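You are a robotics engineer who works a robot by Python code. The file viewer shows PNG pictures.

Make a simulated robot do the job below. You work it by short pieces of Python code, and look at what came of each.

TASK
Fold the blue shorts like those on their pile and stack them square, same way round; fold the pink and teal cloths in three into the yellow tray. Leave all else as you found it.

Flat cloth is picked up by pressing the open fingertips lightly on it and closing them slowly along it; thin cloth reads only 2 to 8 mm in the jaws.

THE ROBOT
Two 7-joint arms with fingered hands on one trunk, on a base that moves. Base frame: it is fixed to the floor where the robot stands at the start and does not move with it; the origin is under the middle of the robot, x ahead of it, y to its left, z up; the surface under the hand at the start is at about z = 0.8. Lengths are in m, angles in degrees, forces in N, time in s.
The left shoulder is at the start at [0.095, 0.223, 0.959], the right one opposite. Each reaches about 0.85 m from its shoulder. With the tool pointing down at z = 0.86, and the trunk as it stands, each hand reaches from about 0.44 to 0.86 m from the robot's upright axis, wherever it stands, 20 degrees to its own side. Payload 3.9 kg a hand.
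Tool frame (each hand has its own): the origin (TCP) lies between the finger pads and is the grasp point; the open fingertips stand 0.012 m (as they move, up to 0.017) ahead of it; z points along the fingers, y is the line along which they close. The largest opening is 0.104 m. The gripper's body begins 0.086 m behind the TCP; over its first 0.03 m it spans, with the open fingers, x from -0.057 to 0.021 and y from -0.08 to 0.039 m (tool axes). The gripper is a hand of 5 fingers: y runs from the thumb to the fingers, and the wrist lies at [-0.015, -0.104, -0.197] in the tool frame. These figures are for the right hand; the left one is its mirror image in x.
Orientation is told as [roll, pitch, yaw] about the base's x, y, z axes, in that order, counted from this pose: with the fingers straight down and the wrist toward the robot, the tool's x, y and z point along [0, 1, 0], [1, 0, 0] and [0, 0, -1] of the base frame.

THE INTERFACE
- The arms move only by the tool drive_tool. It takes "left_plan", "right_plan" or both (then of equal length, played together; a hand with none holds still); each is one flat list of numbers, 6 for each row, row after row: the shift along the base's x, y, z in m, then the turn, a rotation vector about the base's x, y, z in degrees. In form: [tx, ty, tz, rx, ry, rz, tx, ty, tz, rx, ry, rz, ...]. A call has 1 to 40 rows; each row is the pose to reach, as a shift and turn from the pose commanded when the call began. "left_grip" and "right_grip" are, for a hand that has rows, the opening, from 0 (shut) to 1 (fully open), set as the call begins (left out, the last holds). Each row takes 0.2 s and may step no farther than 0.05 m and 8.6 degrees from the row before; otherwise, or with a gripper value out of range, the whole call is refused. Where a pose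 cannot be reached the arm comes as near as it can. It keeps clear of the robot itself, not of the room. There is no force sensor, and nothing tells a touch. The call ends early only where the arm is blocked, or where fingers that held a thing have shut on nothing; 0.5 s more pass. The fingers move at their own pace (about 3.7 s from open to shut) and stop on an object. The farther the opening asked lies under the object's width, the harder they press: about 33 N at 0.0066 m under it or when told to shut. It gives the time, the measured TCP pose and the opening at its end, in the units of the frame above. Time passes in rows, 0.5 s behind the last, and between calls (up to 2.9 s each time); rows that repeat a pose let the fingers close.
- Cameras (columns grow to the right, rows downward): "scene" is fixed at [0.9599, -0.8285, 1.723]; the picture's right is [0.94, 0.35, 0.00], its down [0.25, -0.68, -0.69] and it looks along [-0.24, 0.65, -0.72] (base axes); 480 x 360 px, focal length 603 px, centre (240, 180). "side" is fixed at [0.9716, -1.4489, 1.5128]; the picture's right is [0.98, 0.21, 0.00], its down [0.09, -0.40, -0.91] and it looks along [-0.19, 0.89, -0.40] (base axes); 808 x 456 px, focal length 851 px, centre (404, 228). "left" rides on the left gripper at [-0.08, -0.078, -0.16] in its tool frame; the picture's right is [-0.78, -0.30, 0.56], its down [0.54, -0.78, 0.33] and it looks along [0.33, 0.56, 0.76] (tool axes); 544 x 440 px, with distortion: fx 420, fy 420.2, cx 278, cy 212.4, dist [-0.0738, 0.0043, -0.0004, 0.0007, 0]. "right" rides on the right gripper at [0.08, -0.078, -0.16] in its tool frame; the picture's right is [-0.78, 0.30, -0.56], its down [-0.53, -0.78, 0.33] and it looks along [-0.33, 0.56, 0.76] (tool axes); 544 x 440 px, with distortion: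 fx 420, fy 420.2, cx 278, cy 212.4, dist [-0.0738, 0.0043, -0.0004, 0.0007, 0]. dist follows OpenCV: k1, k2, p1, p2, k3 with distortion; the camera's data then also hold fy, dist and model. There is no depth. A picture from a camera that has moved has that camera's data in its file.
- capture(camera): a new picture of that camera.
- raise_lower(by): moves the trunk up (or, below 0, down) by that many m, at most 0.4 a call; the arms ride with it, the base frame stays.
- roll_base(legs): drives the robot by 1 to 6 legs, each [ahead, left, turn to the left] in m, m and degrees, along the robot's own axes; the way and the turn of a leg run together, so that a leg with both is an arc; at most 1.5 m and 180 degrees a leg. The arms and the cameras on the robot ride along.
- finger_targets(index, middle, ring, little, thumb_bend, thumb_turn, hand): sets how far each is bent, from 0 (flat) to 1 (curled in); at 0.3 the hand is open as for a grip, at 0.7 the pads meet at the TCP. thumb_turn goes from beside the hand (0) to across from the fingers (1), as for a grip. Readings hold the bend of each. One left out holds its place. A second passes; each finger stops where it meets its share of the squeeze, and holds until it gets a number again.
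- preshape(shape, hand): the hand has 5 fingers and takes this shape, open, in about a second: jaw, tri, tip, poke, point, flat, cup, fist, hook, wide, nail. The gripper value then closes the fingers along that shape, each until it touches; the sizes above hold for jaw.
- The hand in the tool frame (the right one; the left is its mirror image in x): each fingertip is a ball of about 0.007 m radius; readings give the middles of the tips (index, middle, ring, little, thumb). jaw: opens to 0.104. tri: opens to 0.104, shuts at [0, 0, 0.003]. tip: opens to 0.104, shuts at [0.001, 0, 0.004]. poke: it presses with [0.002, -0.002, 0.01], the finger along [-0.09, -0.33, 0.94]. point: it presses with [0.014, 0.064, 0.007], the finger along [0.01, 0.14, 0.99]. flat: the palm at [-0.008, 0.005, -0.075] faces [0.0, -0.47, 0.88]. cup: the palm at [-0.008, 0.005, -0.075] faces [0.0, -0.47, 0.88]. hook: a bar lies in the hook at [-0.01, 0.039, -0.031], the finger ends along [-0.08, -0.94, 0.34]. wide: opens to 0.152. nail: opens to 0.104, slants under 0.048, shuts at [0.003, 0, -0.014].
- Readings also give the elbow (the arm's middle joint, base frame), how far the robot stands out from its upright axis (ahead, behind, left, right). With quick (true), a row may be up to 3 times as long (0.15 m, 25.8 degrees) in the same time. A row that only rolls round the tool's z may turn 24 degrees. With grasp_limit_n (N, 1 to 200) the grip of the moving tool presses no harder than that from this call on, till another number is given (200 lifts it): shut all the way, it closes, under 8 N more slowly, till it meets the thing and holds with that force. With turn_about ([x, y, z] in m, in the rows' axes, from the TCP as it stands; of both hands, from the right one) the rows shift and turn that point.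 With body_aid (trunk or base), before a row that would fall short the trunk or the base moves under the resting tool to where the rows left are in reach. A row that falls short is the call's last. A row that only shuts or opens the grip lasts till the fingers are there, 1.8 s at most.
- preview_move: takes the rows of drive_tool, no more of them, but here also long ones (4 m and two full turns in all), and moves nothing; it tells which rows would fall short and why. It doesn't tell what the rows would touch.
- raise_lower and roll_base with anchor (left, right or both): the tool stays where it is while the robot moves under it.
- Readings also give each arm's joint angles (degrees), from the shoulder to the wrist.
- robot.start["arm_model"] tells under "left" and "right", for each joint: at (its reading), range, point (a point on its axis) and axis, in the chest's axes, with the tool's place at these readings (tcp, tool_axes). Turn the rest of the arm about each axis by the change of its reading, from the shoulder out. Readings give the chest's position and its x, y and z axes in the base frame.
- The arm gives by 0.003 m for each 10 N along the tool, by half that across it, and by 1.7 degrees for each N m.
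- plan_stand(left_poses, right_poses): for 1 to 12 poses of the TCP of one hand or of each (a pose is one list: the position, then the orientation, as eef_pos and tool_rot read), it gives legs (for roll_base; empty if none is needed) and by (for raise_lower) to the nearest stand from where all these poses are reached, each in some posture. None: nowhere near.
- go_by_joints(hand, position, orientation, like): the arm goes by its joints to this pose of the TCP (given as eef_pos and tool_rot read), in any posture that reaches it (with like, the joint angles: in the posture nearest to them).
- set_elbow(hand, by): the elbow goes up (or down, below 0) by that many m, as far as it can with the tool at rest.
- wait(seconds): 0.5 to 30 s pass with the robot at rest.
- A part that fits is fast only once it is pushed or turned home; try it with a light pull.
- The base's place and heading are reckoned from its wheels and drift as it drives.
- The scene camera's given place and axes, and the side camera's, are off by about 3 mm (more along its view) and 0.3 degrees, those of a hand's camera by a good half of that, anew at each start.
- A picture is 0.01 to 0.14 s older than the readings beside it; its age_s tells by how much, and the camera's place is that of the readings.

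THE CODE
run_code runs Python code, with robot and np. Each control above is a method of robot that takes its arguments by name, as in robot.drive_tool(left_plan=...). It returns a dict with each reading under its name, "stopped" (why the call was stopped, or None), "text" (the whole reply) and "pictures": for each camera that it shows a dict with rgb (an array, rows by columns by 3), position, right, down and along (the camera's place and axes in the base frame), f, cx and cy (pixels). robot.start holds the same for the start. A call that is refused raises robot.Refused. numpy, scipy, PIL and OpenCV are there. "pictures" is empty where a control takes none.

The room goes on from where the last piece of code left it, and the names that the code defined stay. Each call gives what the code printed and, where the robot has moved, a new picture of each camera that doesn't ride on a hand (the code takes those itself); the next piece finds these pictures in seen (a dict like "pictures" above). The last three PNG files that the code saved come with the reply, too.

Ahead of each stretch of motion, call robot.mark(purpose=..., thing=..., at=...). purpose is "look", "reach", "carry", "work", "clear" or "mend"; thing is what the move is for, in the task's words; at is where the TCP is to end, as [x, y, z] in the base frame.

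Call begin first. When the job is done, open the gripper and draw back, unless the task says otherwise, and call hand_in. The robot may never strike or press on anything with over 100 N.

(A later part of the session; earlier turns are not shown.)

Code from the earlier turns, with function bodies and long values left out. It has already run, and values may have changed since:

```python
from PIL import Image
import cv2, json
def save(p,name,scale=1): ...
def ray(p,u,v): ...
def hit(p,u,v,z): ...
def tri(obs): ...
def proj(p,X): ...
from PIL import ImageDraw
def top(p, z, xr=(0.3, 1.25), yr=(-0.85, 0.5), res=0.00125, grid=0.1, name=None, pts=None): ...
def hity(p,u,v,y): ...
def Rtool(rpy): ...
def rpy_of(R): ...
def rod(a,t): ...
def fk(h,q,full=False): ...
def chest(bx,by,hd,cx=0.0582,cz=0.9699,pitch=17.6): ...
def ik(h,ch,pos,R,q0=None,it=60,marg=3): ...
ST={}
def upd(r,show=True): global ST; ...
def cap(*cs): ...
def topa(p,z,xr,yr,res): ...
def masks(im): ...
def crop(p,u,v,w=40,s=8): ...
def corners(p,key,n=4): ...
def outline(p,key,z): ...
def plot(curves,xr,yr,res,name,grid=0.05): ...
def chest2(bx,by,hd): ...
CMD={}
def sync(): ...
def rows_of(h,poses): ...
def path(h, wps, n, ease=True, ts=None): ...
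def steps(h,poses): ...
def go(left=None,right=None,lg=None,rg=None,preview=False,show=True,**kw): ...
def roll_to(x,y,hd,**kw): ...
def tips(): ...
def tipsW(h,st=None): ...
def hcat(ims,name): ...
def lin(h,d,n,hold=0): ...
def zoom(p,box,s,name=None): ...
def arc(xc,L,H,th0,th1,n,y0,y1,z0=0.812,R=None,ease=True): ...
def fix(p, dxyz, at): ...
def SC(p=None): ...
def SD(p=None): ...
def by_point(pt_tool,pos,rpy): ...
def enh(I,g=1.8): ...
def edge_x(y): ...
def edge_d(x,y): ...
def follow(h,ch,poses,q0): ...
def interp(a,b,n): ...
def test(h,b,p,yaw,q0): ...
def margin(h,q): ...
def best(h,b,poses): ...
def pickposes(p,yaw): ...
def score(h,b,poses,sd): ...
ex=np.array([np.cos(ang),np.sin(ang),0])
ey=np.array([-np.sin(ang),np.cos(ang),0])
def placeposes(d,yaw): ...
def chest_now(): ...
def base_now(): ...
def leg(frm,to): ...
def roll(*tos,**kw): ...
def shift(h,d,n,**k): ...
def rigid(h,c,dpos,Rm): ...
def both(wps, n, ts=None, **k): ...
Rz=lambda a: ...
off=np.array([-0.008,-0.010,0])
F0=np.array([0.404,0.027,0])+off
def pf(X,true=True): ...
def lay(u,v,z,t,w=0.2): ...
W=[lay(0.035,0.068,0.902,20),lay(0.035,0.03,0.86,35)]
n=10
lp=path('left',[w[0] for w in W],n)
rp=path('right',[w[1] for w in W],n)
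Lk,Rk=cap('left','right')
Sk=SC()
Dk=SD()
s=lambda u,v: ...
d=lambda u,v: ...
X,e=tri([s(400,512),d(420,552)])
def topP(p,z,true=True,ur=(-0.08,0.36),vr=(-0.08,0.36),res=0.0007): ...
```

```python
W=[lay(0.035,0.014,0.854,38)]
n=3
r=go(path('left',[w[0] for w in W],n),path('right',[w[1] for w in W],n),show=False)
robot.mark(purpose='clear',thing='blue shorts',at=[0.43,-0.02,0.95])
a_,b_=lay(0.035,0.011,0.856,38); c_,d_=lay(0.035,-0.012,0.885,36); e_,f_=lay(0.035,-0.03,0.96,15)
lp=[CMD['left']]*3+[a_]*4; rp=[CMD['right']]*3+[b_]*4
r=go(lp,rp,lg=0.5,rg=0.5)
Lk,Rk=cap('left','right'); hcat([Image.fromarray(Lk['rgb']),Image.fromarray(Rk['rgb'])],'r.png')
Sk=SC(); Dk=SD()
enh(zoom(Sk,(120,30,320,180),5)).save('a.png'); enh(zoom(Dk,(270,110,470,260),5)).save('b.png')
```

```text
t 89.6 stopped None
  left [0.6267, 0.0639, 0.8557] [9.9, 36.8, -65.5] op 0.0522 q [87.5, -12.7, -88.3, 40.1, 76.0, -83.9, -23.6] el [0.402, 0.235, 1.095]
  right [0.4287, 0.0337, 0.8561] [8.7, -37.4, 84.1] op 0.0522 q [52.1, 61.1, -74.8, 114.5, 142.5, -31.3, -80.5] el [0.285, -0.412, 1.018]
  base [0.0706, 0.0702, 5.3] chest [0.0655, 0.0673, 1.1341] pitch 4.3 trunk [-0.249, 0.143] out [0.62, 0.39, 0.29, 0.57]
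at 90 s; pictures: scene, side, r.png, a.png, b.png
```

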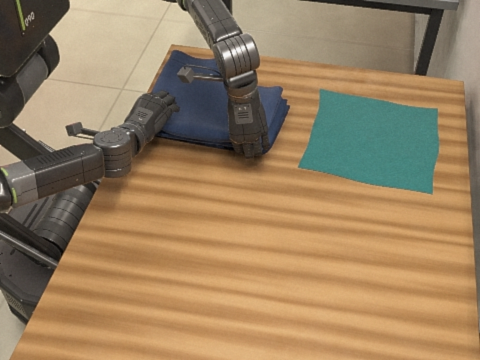

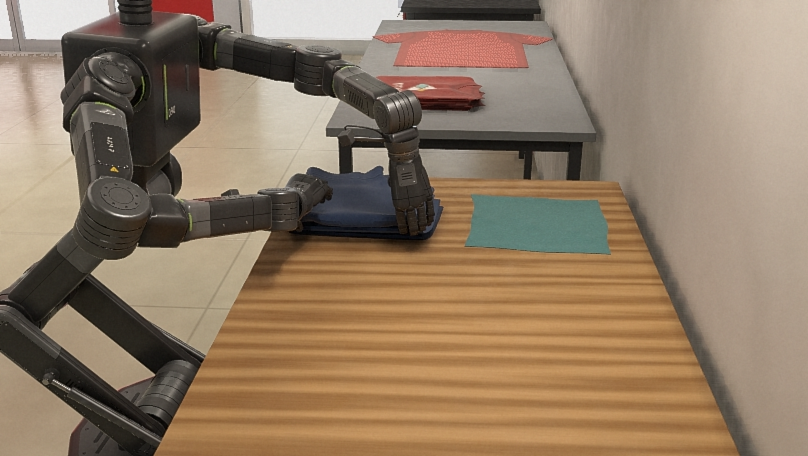

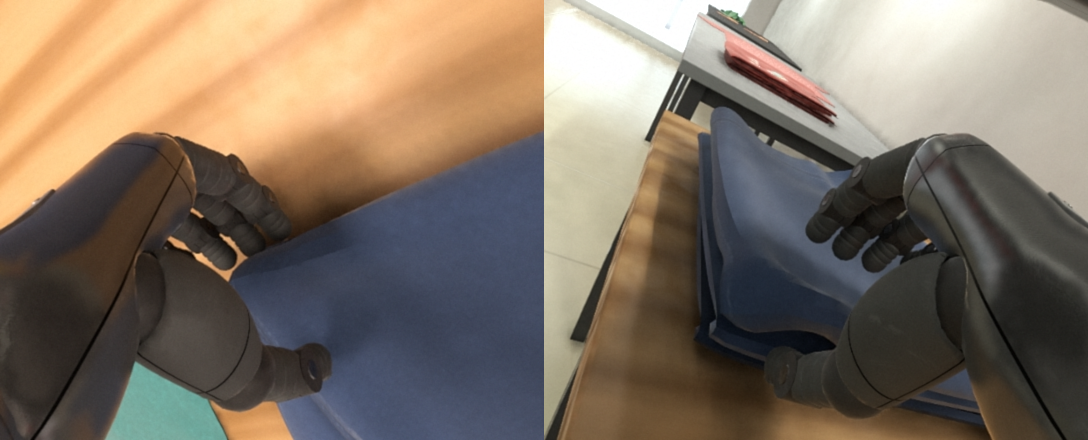

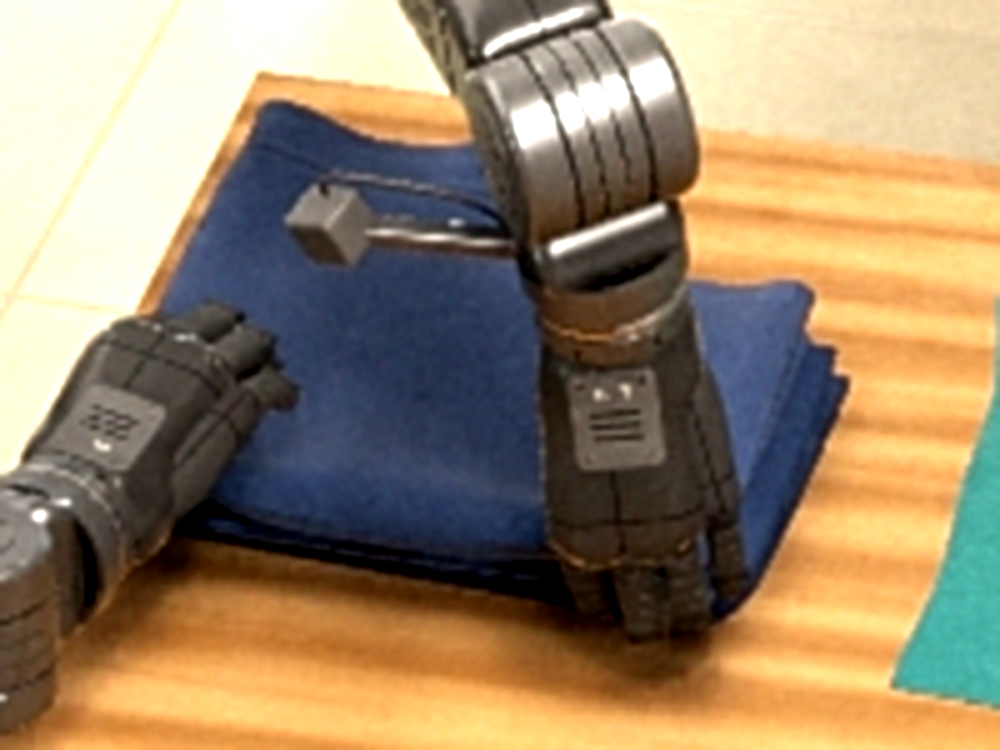

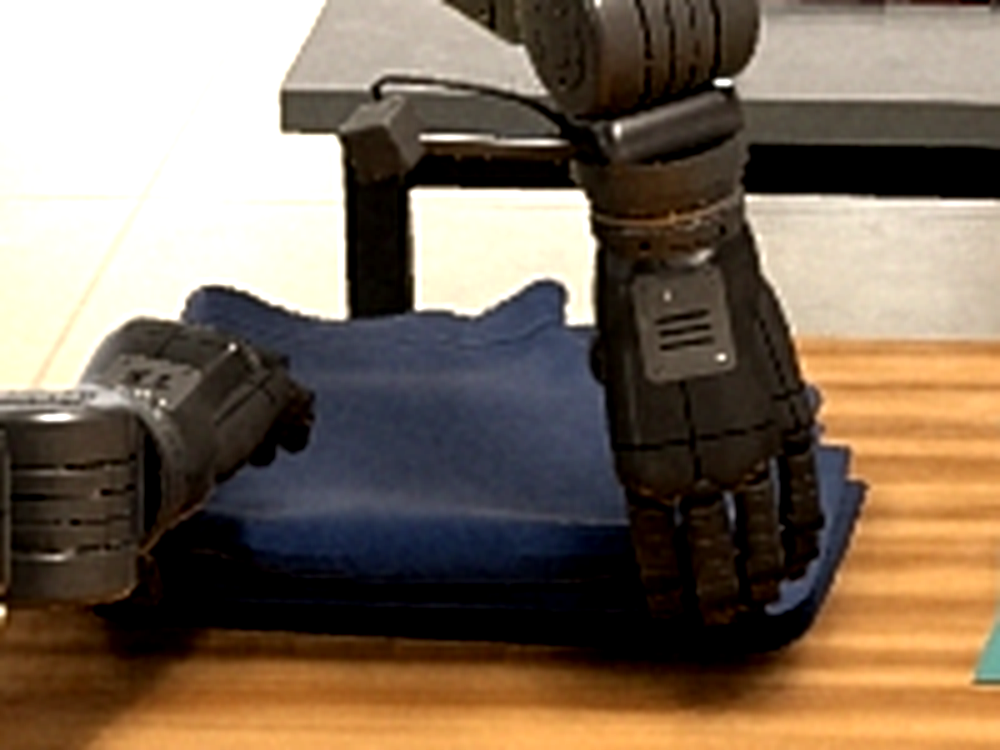

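```python
n=18
a_,b_=lay(0.035,-0.008,0.872,37); c_,d_=lay(0.035,-0.012,0.93,25)
lp=path('left',[a_,c_,([0.56,0.25,1.07],[0,0,5.6])],n,ts=[0.14,0.3,1])
rp=path('right',[b_,d_,([0.58,-0.08,1.07],[0,0,5.6])],n,ts=[0.14,0.3,1])
q=go(lp,rp,preview=True)
if 'every row is in reach' in q['text']:
    r=go(lp,rp)
    Lk,Rk=cap('left','right'); hcat([Image.fromarray(Lk['rgb']),Image.fromarray(Rk['rgb'])],'r.png')
    Sk=SC(); Dk=SD()
    enh(zoom(Sk,(120,30,320,180),5)).save('a.png'); enh(zoom(Dk,(270,140,470,260),5)).save('b.png')
```

```text
{'left': (np.float64(0.0283), np.float64(7.9)), 'right': (np.float64(0.0251), np.float64(8.5))}
every row is in reach
left fingertips at the last pose, as now bent (base frame): [[0.593, 0.248, 1.066], [0.592, 0.265, 1.066], [0.591, 0.281, 1.07], [0.591, 0.297, 1.083], [0.526, 0.247, 1.067]]
right fingertips at the last pose, as now bent (base frame): [[0.612, -0.071, 1.066], [0.614, -0.087, 1.066], [0.616, -0.103, 1.07], [0.62, -0.118, 1.082], [0.546, -0.083, 1.067]]
t 94.4 stopped None
  left [0.5604, 0.2511, 1.0706] [0.2, 0.2, 5.5] op 0.0522 q [105.7, 39.9, -78.5, 109.0, 70.0, -91.4, 66.7] el [0.319, 0.514, 1.188]
  right [0.5796, -0.0793, 1.0699] [-0.1, 0.0, 5.7] op 0.0522 q [113.9, 52.1, -88.1, 113.7, 75.4, -83.5, 62.1] el [0.352, -0.374, 1.205]
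  base [0.0706, 0.0702, 5.3] chest [0.0653, 0.069, 1.1339] pitch 4.3 trunk [-0.249, 0.143] out [0.57, 0.39, 0.49, 0.54]
at 94 s; pictures: scene, side, r.png, a.png, b.png
```

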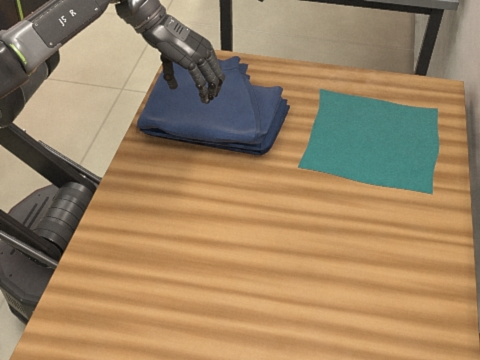

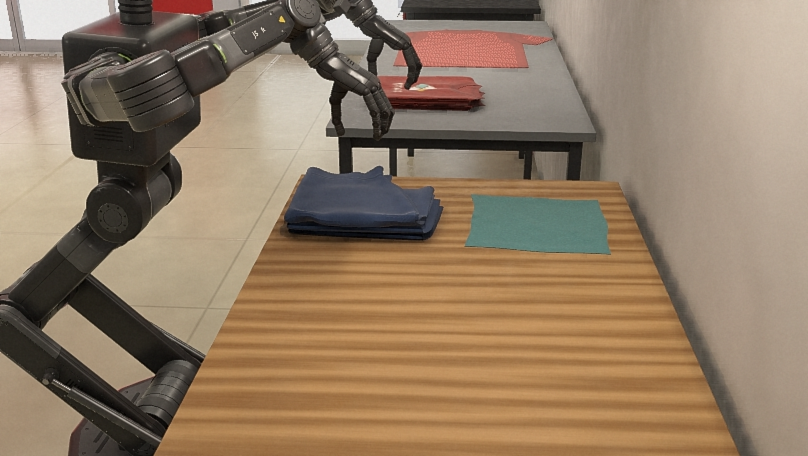

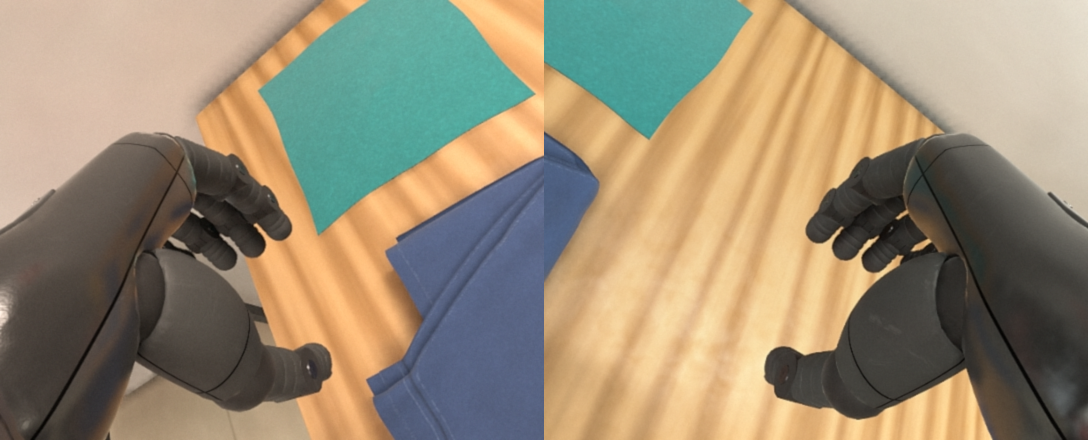

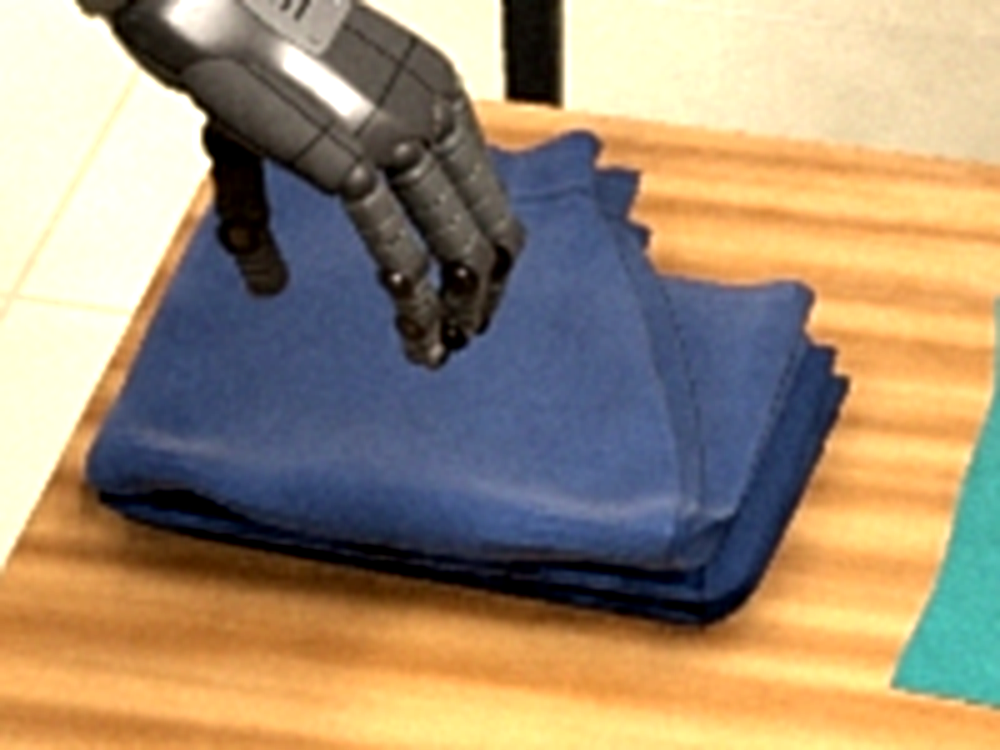

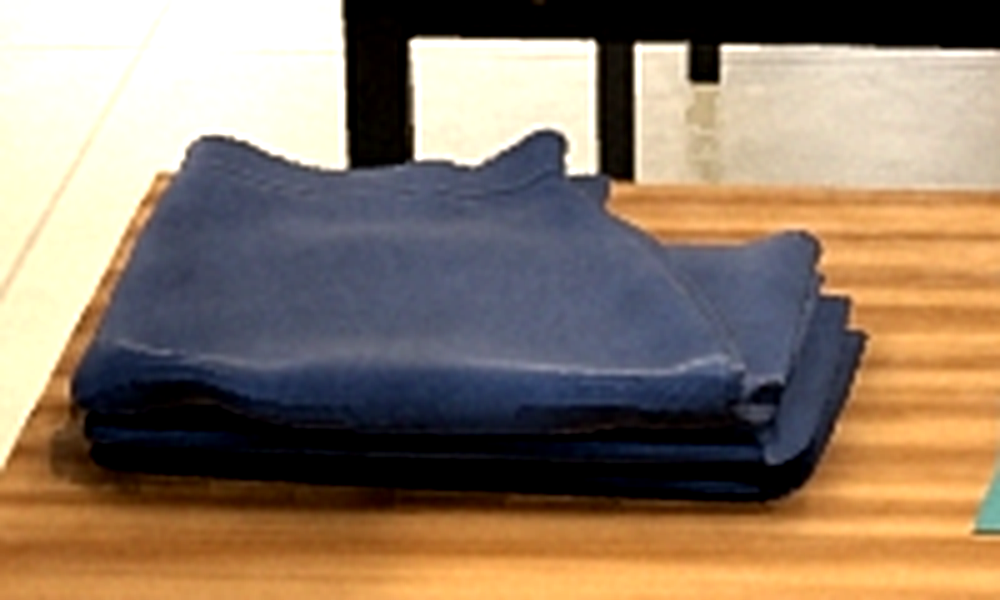

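```python
robot.mark(purpose='reach',thing='pink cloth',at=[0.62,-0.97,0.81])
r=roll((0.16,-1.02,8.3))
Lm,Rm=cap('left','right'); hcat([Image.fromarray(Lm['rgb']),Image.fromarray(Rm['rgb'])],'r.png')
xr2=(0.4,1.35); yr2=(-1.4,-0.6)
hcat([top(Lm,0.801,xr=xr2,yr=yr2,res=0.0011),top(Rm,0.801,xr=xr2,yr=yr2,res=0.0011)],'a.png')
```

```text
t 100.4 stopped None
  left [0.6349, -0.7924, 1.0699] [0.2, 0.2, 8.1] op 0.0522 q [105.6, 39.9, -78.5, 109.1, 70.0, -91.4, 66.8] el [0.383, -0.54, 1.188]
  right [0.6694, -1.1212, 1.0702] [-0.1, 0.0, 8.3] op 0.0522 q [113.9, 52.1, -88.1, 113.6, 75.4, -83.5, 62.0] el [0.455, -1.426, 1.205]
  base [0.1568, -0.9957, 8.1] chest [0.1486, -0.9958, 1.1339] pitch 4.3 trunk [-0.249, 0.142] out [0.57, 0.39, 0.49, 0.54]
  heading by chest 8.14
at 100 s; pictures: scene, side, r.png, a.png
```

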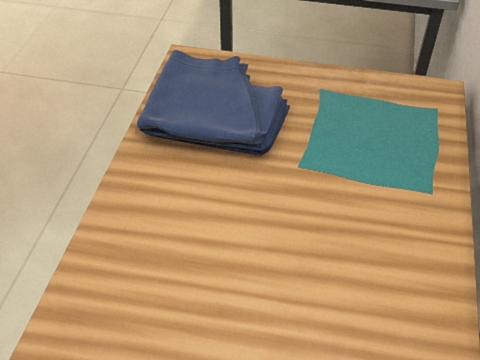

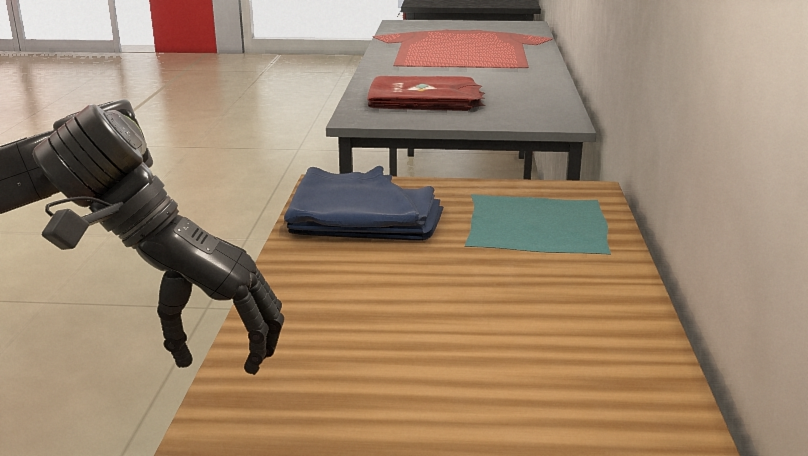

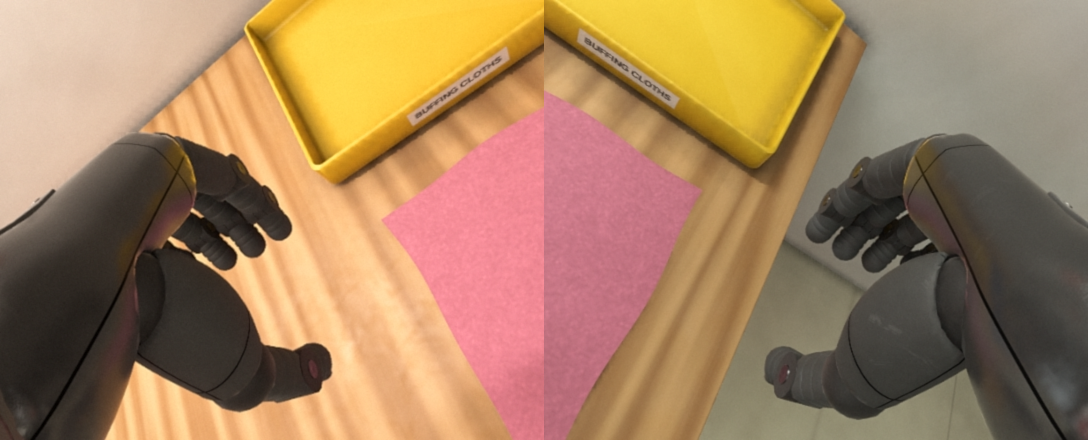

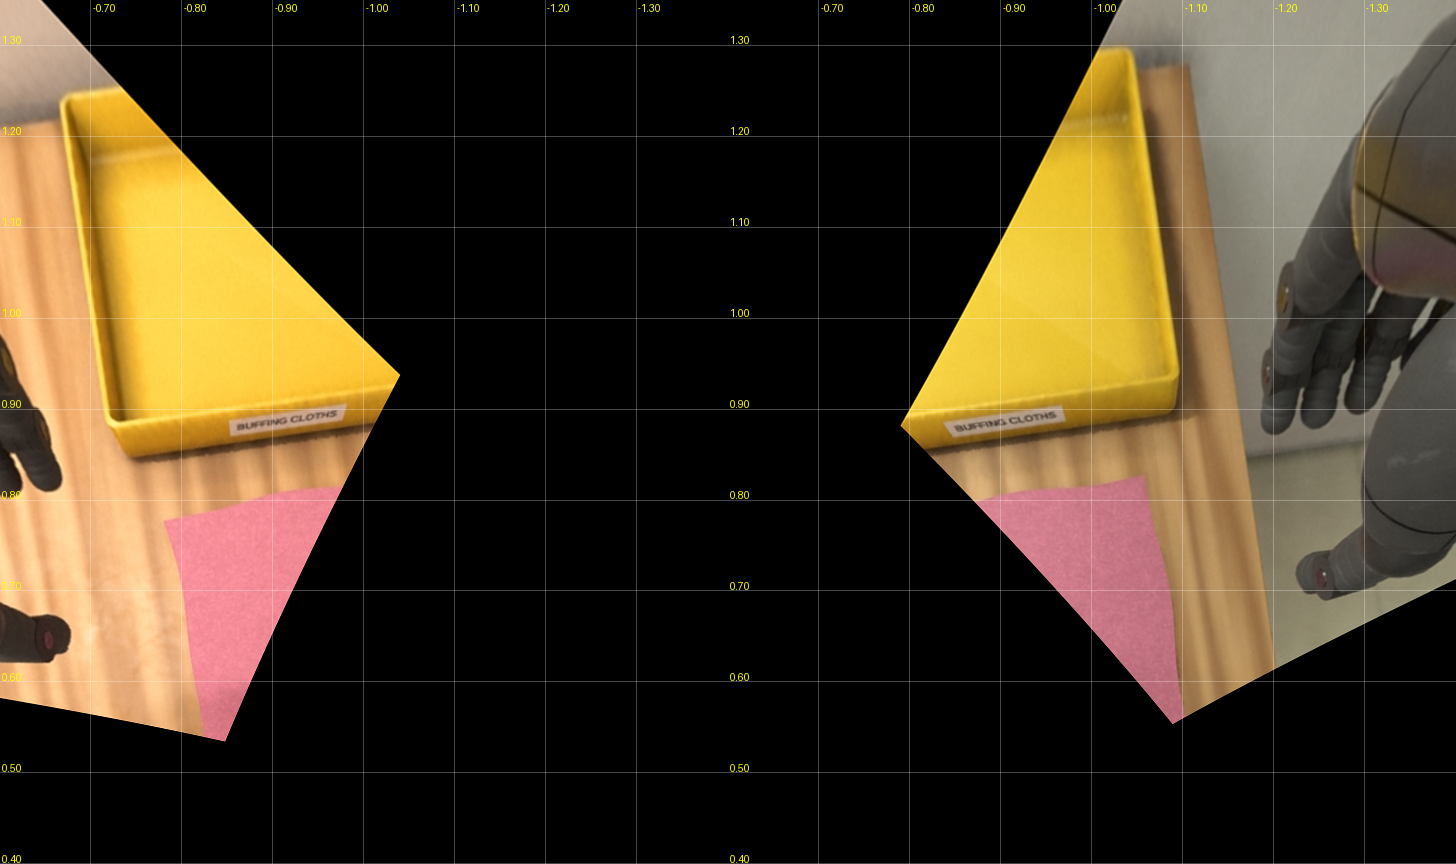

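```python
class Fr:
    def __init__(s,o,a):
        s.o=np.array([o[0],o[1],0.]); s.a=a; s.ex=np.array([np.cos(np.radians(a)),np.sin(np.radians(a)),0]); s.ey=np.array([-s.ex[1],s.ex[0],0])
    def w(s,u,v,z): return s.o+u*s.ex+v*s.ey+np.array([0,0,z])
    def l(s,X): d=np.array(X)-s.o; return np.array([d@s.ex,d@s.ey,d[2]])
    def pair(s,u,v,z,t=0,hw=0.1,toe=8):
        Rt=rod(s.ey,np.radians(-t))
        return (s.w(u,v+hw,z),Rt@Rtool([0,0,s.a-toe])),(s.w(u,v-hw,z),Rt@Rtool([0,0,s.a+toe]))
def topF(p,F,z,ur,vr,res=0.0008,grid=0.05,pts=None,g=None):
    us=np.arange(ur[1],ur[0],-res); vs=np.arange(vr[1],vr[0],-res)
    X=F.o+us[:,None,None]*F.ex+vs[None,:,None]*F.ey+np.array([0,0,z])
    u,v=proj(p,X); I=Image.fromarray(cv2.remap(p['rgb'],(u-0.5).astype(np.float32),(v-0.5).astype(np.float32),cv2.INTER_CUBIC))
    D=ImageDraw.Draw(I,'RGBA')
    for x in np.arange(np.ceil(ur[0]/grid)*grid,ur[1],grid):
        r=(ur[1]-x)/res; D.line([(0,r),(I.width,r)],fill=(255,255,255,80)); D.text((2,r-11),'%.2f'%x,fill=(0,255,255,255))
    for y in np.arange(np.ceil(vr[0]/grid)*grid,vr[1],grid):
        c=(vr[1]-y)/res; D.line([(c,0),(c,I.height)],fill=(255,255,255,80)); D.text((c+2,2),'%.2f'%y,fill=(0,255,255,255))
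    if pts is not None:
        for q in pts:
            q=F.l(q); c=(vr[1]-q[1])/res; r=(ur[1]-q[0])/res; D.ellipse([c-3,r-3,c+3,r+3],outline=(255,0,0,255))
    return I
def go2(ws,n,ts=None,ease=True,check=True,**k):
    lp=path('left',[w[0] for w in ws],n,ts=ts,ease=ease); rp=path('right',[w[1] for w in ws],n,ts=ts,ease=ease)
    if check:
        q=robot.preview_move(left_plan=rows_of('left',lp),right_plan=rows_of('right',rp))
        if 'every row is in reach' not in q['text']: print(q['text']); return None
    return go(lp,rp,**k)
def both_cams(name='r.png',s=1.25):
    L,R=cap('left','right'); hcat([Image.fromarray(p['rgb']).resize((int(544*s),int(440*s)),Image.LANCZOS) for p in (L,R)],name); return L,R
PK=Fr((0.525,-0.968),9.8)
r=go2([PK.pair(0.04,0,0.90)],8,lg=0.4,rg=0.4)
Ln,Rn=both_cams()
hcat([topF(p,PK,0.801,(-0.08,0.45),(-0.24,0.24)) for p in (Ln,Rn)],'a.png')
```

```text
t 103.0 stopped None
  left [0.5467, -0.863, 0.9001] [0.1, 0.0, 1.7] op 0.0409 q [88.2, 37.1, -90.8, 131.0, 46.4, -88.4, 88.0] el [0.398, -0.551, 1.102]
  right [0.5816, -1.0604, 0.8999] [-0.2, 0.2, 17.6] op 0.0423 q [96.1, 48.0, -99.3, 132.9, 48.7, -76.2, 82.2] el [0.482, -1.406, 1.135]
  base [0.1568, -0.9957, 8.1] chest [0.1485, -0.9962, 1.133] pitch 4.4 trunk [-0.249, 0.142] out [0.48, 0.39, 0.47, 0.52]
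at 103 s; pictures: scene, side, r.png, a.png
```

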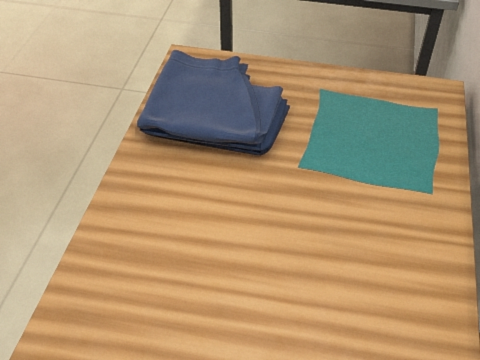

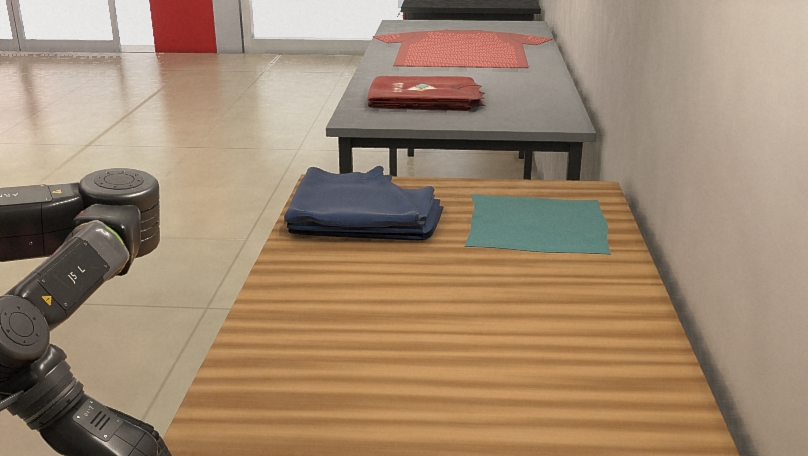

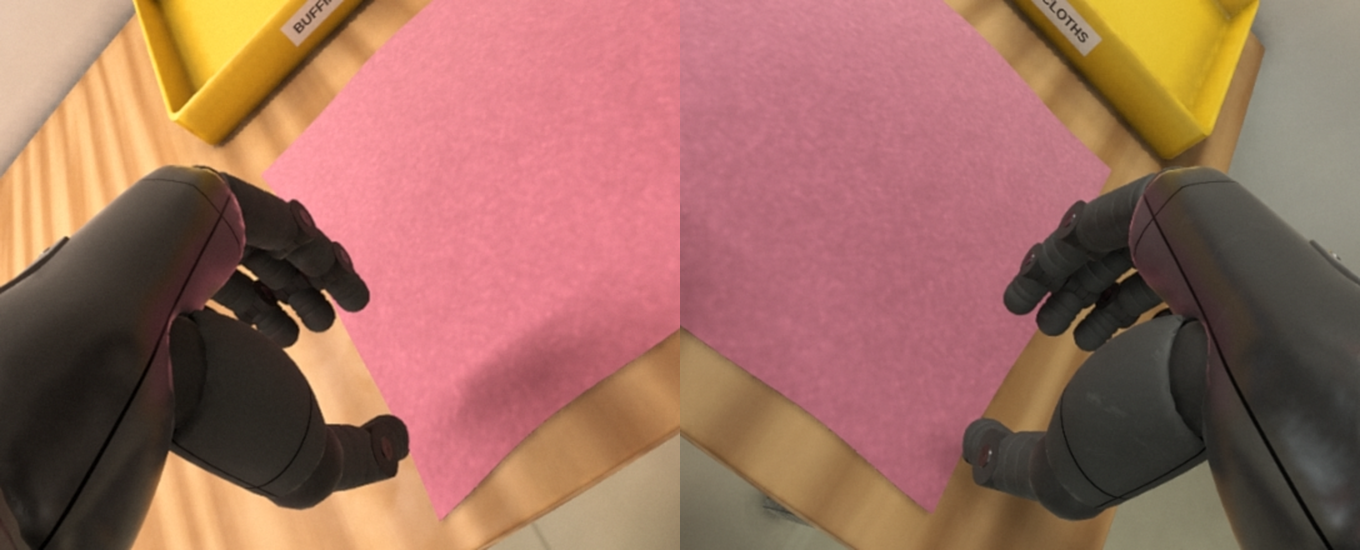

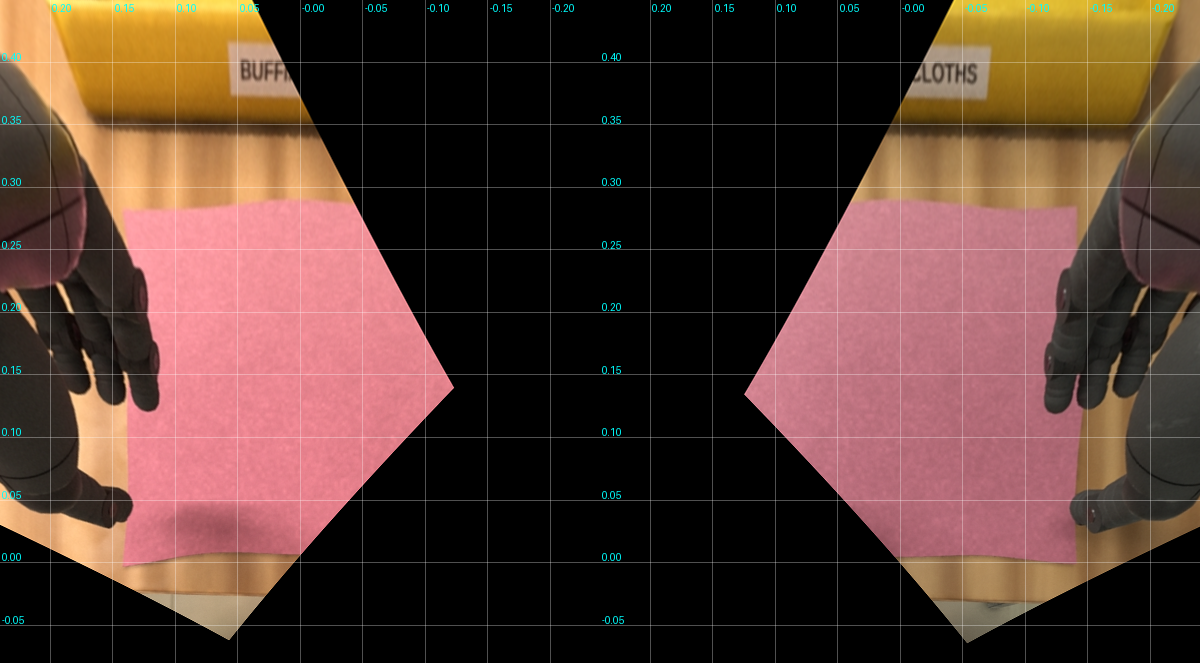

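```python
r=go2([PK.pair(0.088,0,0.838),PK.pair(0.092,0,0.8085)],8,ts=[0.6,1]); tips()
if r is not None and not r['stopped'] and min(r['left_eef_pos'][2],r['right_eef_pos'][2])>0.8100:
    r=go([CMD['left']]*9,[CMD['right']]*9,lg=0,rg=0); tips()
Lo,Ro=both_cams()
```

```text
t 105.1 stopped None
  left [0.5983, -0.8546, 0.8123] [0.0, -0.2, 1.7] op 0.0413 q [80.0, 35.4, -97.5, 116.4, 35.0, -75.0, 84.6] el [0.397, -0.56, 1.061]
  right [0.6325, -1.0517, 0.8124] [-0.1, -0.3, 17.6] op 0.0427 q [85.7, 43.7, -104.0, 117.9, 36.7, -65.0, 80.7] el [0.492, -1.386, 1.09]
  base [0.1567, -0.9957, 8.1] chest [0.1467, -0.9963, 1.1343] pitch 4.2 trunk [-0.249, 0.142] out [0.53, 0.39, 0.46, 0.5]
left [[-0.006, 0.027, 0.0043], [0.0116, 0.0278, 0.0043], [0.0265, 0.0293, 0.0005], [0.0008, -0.029, 0.0028]] [0.54, 0.54, 0.54, 0.53, 0.54, 1.0]
right [[0.0056, 0.0281, 0.0038], [-0.0106, 0.0278, 0.0042], [-0.0271, 0.0291, -0.0002], [-0.0002, -0.0286, 0.0031]] [0.54, 0.54, 0.54, 0.54, 0.52, 1.0]
t 109.1 stopped None
  left [0.5982, -0.8556, 0.8122] [-0.1, -0.2, 1.6] op 0.0 q [80.1, 35.3, -97.5, 116.4, 35.0, -75.0, 84.6] el [0.397, -0.56, 1.061]
  right [0.632, -1.0503, 0.8118] [0.1, -0.1, 17.8] op 0.0 q [85.7, 43.5, -104.0, 117.9, 36.9, -64.9, 80.7] el [0.493, -1.386, 1.09]
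  base [0.1567, -0.9957, 8.1] chest [0.147, -0.9963, 1.1341] pitch 4.2 trunk [-0.249, 0.142] out [0.51, 0.39, 0.46, 0.5]
left [[-0.0067, 0.0022, 0.0031], [0.0094, 0.0025, 0.0036], [0.0276, 0.0005, -0.0002], [-0.0002, -0.0081, 0.0033]] [0.7, 0.71, 0.72, 0.72, 0.7, 1.0]
right [[0.0059, -0.0007, 0.0031], [-0.0114, -0.0015, 0.0031], [-0.027, -0.0009, 0.0014], [0.0005, -0.0104, 0.0021]] [0.71, 0.72, 0.72, 0.72, 0.65, 1.0]
at 109 s; pictures: scene, side, r.png
```

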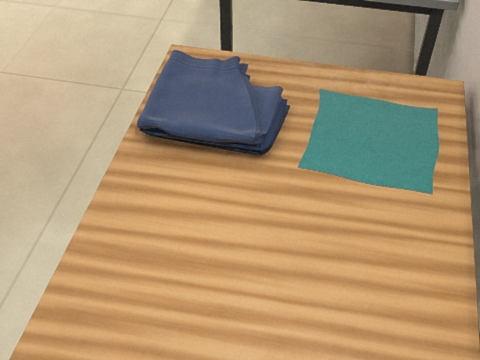

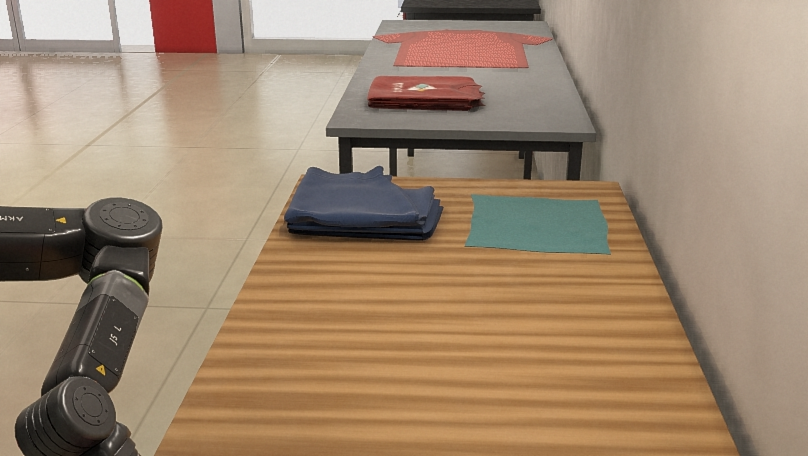

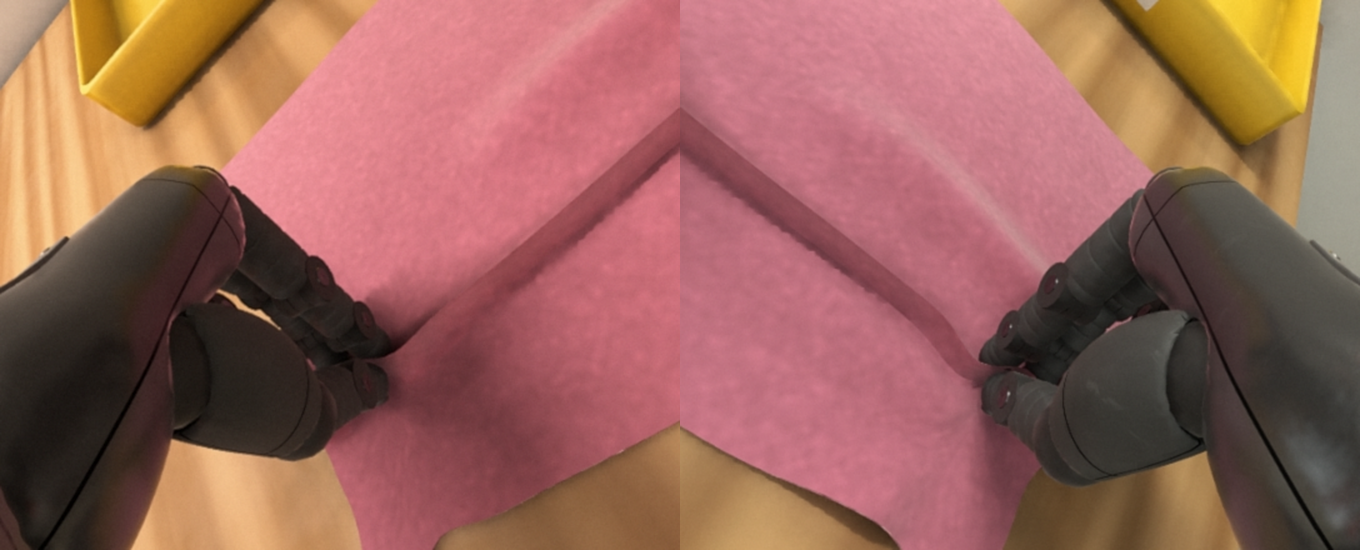

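```python
hcat([zoom(Lo,(200,190,420,440),3),zoom(Ro,(140,190,360,440),3)],'b.png')
hcat([topF(p,PK,0.802,(-0.05,0.35),(-0.2,0.2),res=0.0006,pts=list(tipsW('left'))+list(tipsW('right'))) for p in (Lo,Ro)],'a.png')
```

```text
at 109 s; pictures: b.png, a.png
```

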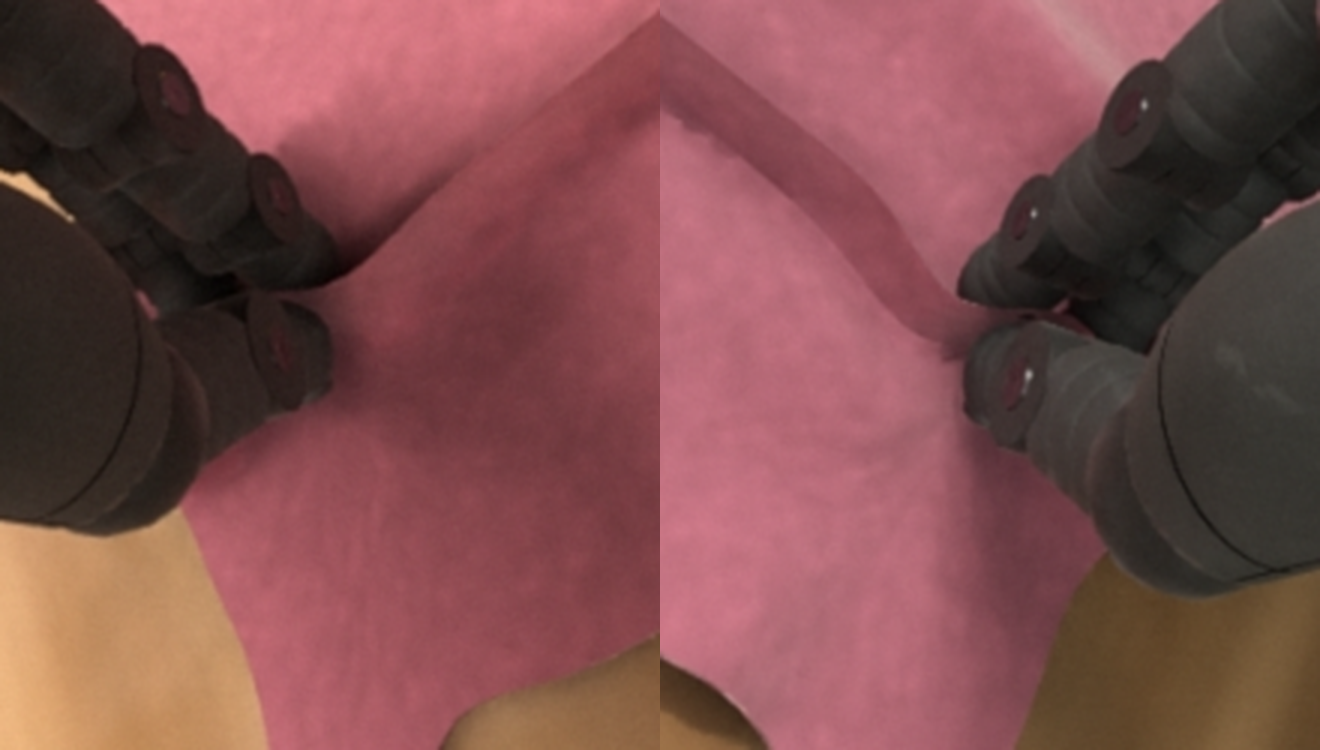

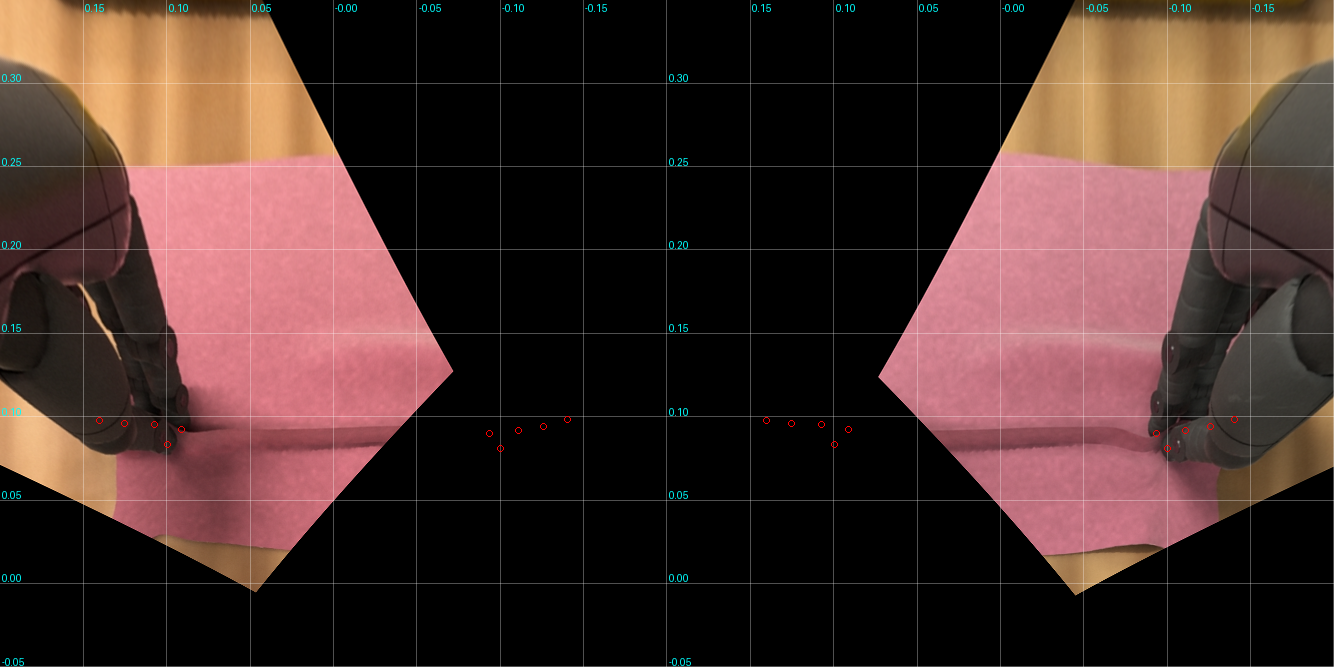

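```python
robot.mark(purpose='carry',thing='pink cloth',at=[1.06,-0.89,0.83])
r=go2([PK.pair(0.125,0,0.90)],8); tips()
Lp,Rp=both_cams()
```

```text
t 111.4 stopped None
  left [0.6309, -0.8488, 0.9008] [0.0, 0.0, 1.7] op 0.0 q [89.8, 35.4, -90.7, 114.1, 49.4, -78.3, 76.6] el [0.405, -0.558, 1.109]
  right [0.6652, -1.0463, 0.9004] [0.0, 0.0, 17.7] op 0.0 q [96.3, 43.4, -98.6, 115.3, 53.1, -67.9, 71.6] el [0.497, -1.384, 1.137]
  base [0.1567, -0.9957, 8.1] chest [0.1491, -0.9962, 1.1335] pitch 4.4 trunk [-0.249, 0.142] out [0.54, 0.39, 0.46, 0.5]
left [[-0.0067, 0.0022, 0.0031], [0.0094, 0.0025, 0.0036], [0.0276, 0.0005, -0.0002], [-0.0002, -0.0081, 0.0033]] [0.7, 0.71, 0.72, 0.72, 0.7, 1.0]
right [[0.0074, 0.0001, 0.0024], [-0.0114, -0.0015, 0.0031], [-0.027, -0.0009, 0.0014], [-0.0003, -0.0093, 0.002]] [0.71, 0.72, 0.72, 0.72, 0.66, 1.0]
at 111 s; pictures: scene, side, r.png
```

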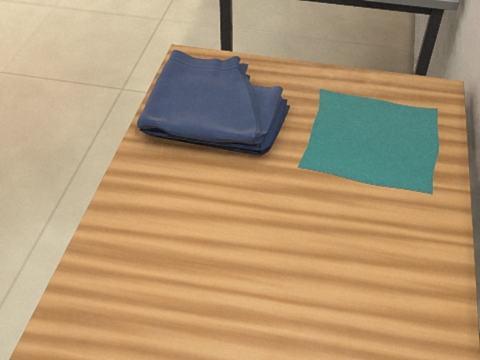

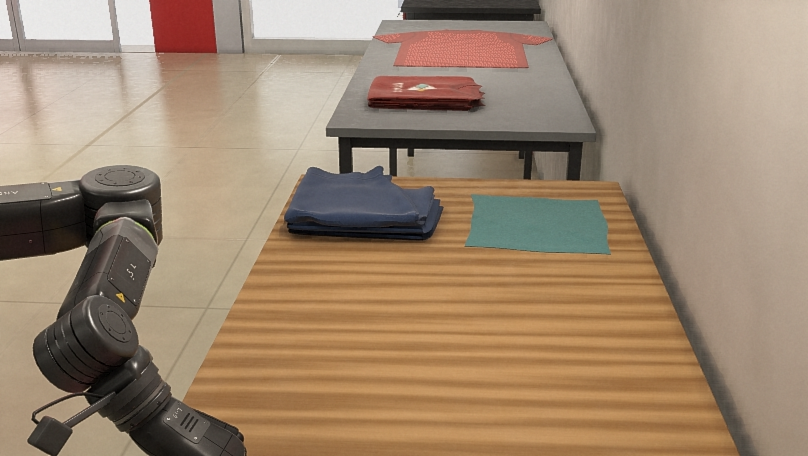

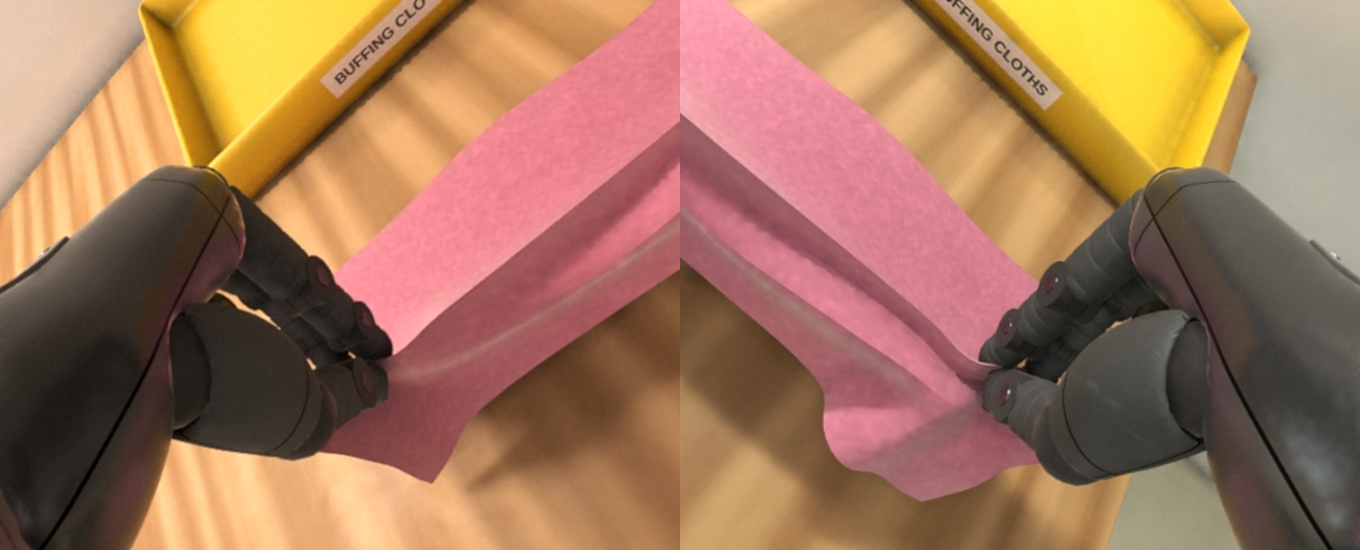

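```python
def gray(p):
    g=p['rgb'].astype(np.float32).mean(2); g=np.log(g+10)
    return cv2.GaussianBlur(g,(0,0),0.8)-cv2.GaussianBlur(g,(0,0),4)
def profile(L,R,F,ur,zr,vw=0.025,v0=0,res=0.0005,name='a.png'):
    gl,gr=gray(L),gray(R)
    us=np.arange(ur[0],ur[1],res); zs=np.arange(zr[1],zr[0],-res); vs=np.arange(-vw,vw,0.0006)+v0
    sab=0;saa=0;sbb=0;cnt=0
    base=F.o+us[None,:,None]*F.ex+zs[:,None,None]*np.array([0,0,1.])
    for v in vs:
        X=base+v*F.ey; o=[];ok=1
        for p,g in ((L,gl),(R,gr)):
            a,b=proj(p,X); ok=ok*((a>2)&(a<542)&(b>2)&(b<438))
            o.append(cv2.remap(g,(a-0.5).astype(np.float32),(b-0.5).astype(np.float32),cv2.INTER_LINEAR))
        sab=sab+o[0]*o[1]*ok; saa=saa+o[0]**2*ok; sbb=sbb+o[1]**2*ok; cnt=cnt+ok
    f=lambda x: cv2.GaussianBlur(x.astype(np.float32),(0,0),2)
    ncc=f(sab)/np.sqrt(f(saa)*f(sbb)+1e-12)*(cnt>20)
    I=Image.fromarray((np.clip(ncc,0,1)**2*255).astype(np.uint8)).convert('RGB').resize((len(us)*2,len(zs)*2)); D=ImageDraw.Draw(I,'RGBA')
    for x in np.arange(np.ceil(ur[0]/0.02)*0.02,ur[1],0.02):
        c=(x-ur[0])/res*2; D.line([(c,0),(c,I.height)],fill=(0,255,255,50)); D.text((c+2,2),'%.2f'%x,fill=(0,255,255,255))
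    for z in np.arange(np.ceil(zr[0]/0.02)*0.02,zr[1],0.02):
        r=(zr[1]-z)/res*2; D.line([(0,r),(I.width,r)],fill=(0,255,255,50)); D.text((2,r-11),'%.2f'%z,fill=(0,255,255,255))
    I.save(name)
profile(Lp,Rp,PK,(0.04,0.3),(0.78,0.93),vw=0.04)
hcat([zoom(Lp,(240,60,544,440),2),zoom(Rp,(0,60,304,440),2)],'b.png')
```

```text
at 111 s; pictures: a.png, b.png
```

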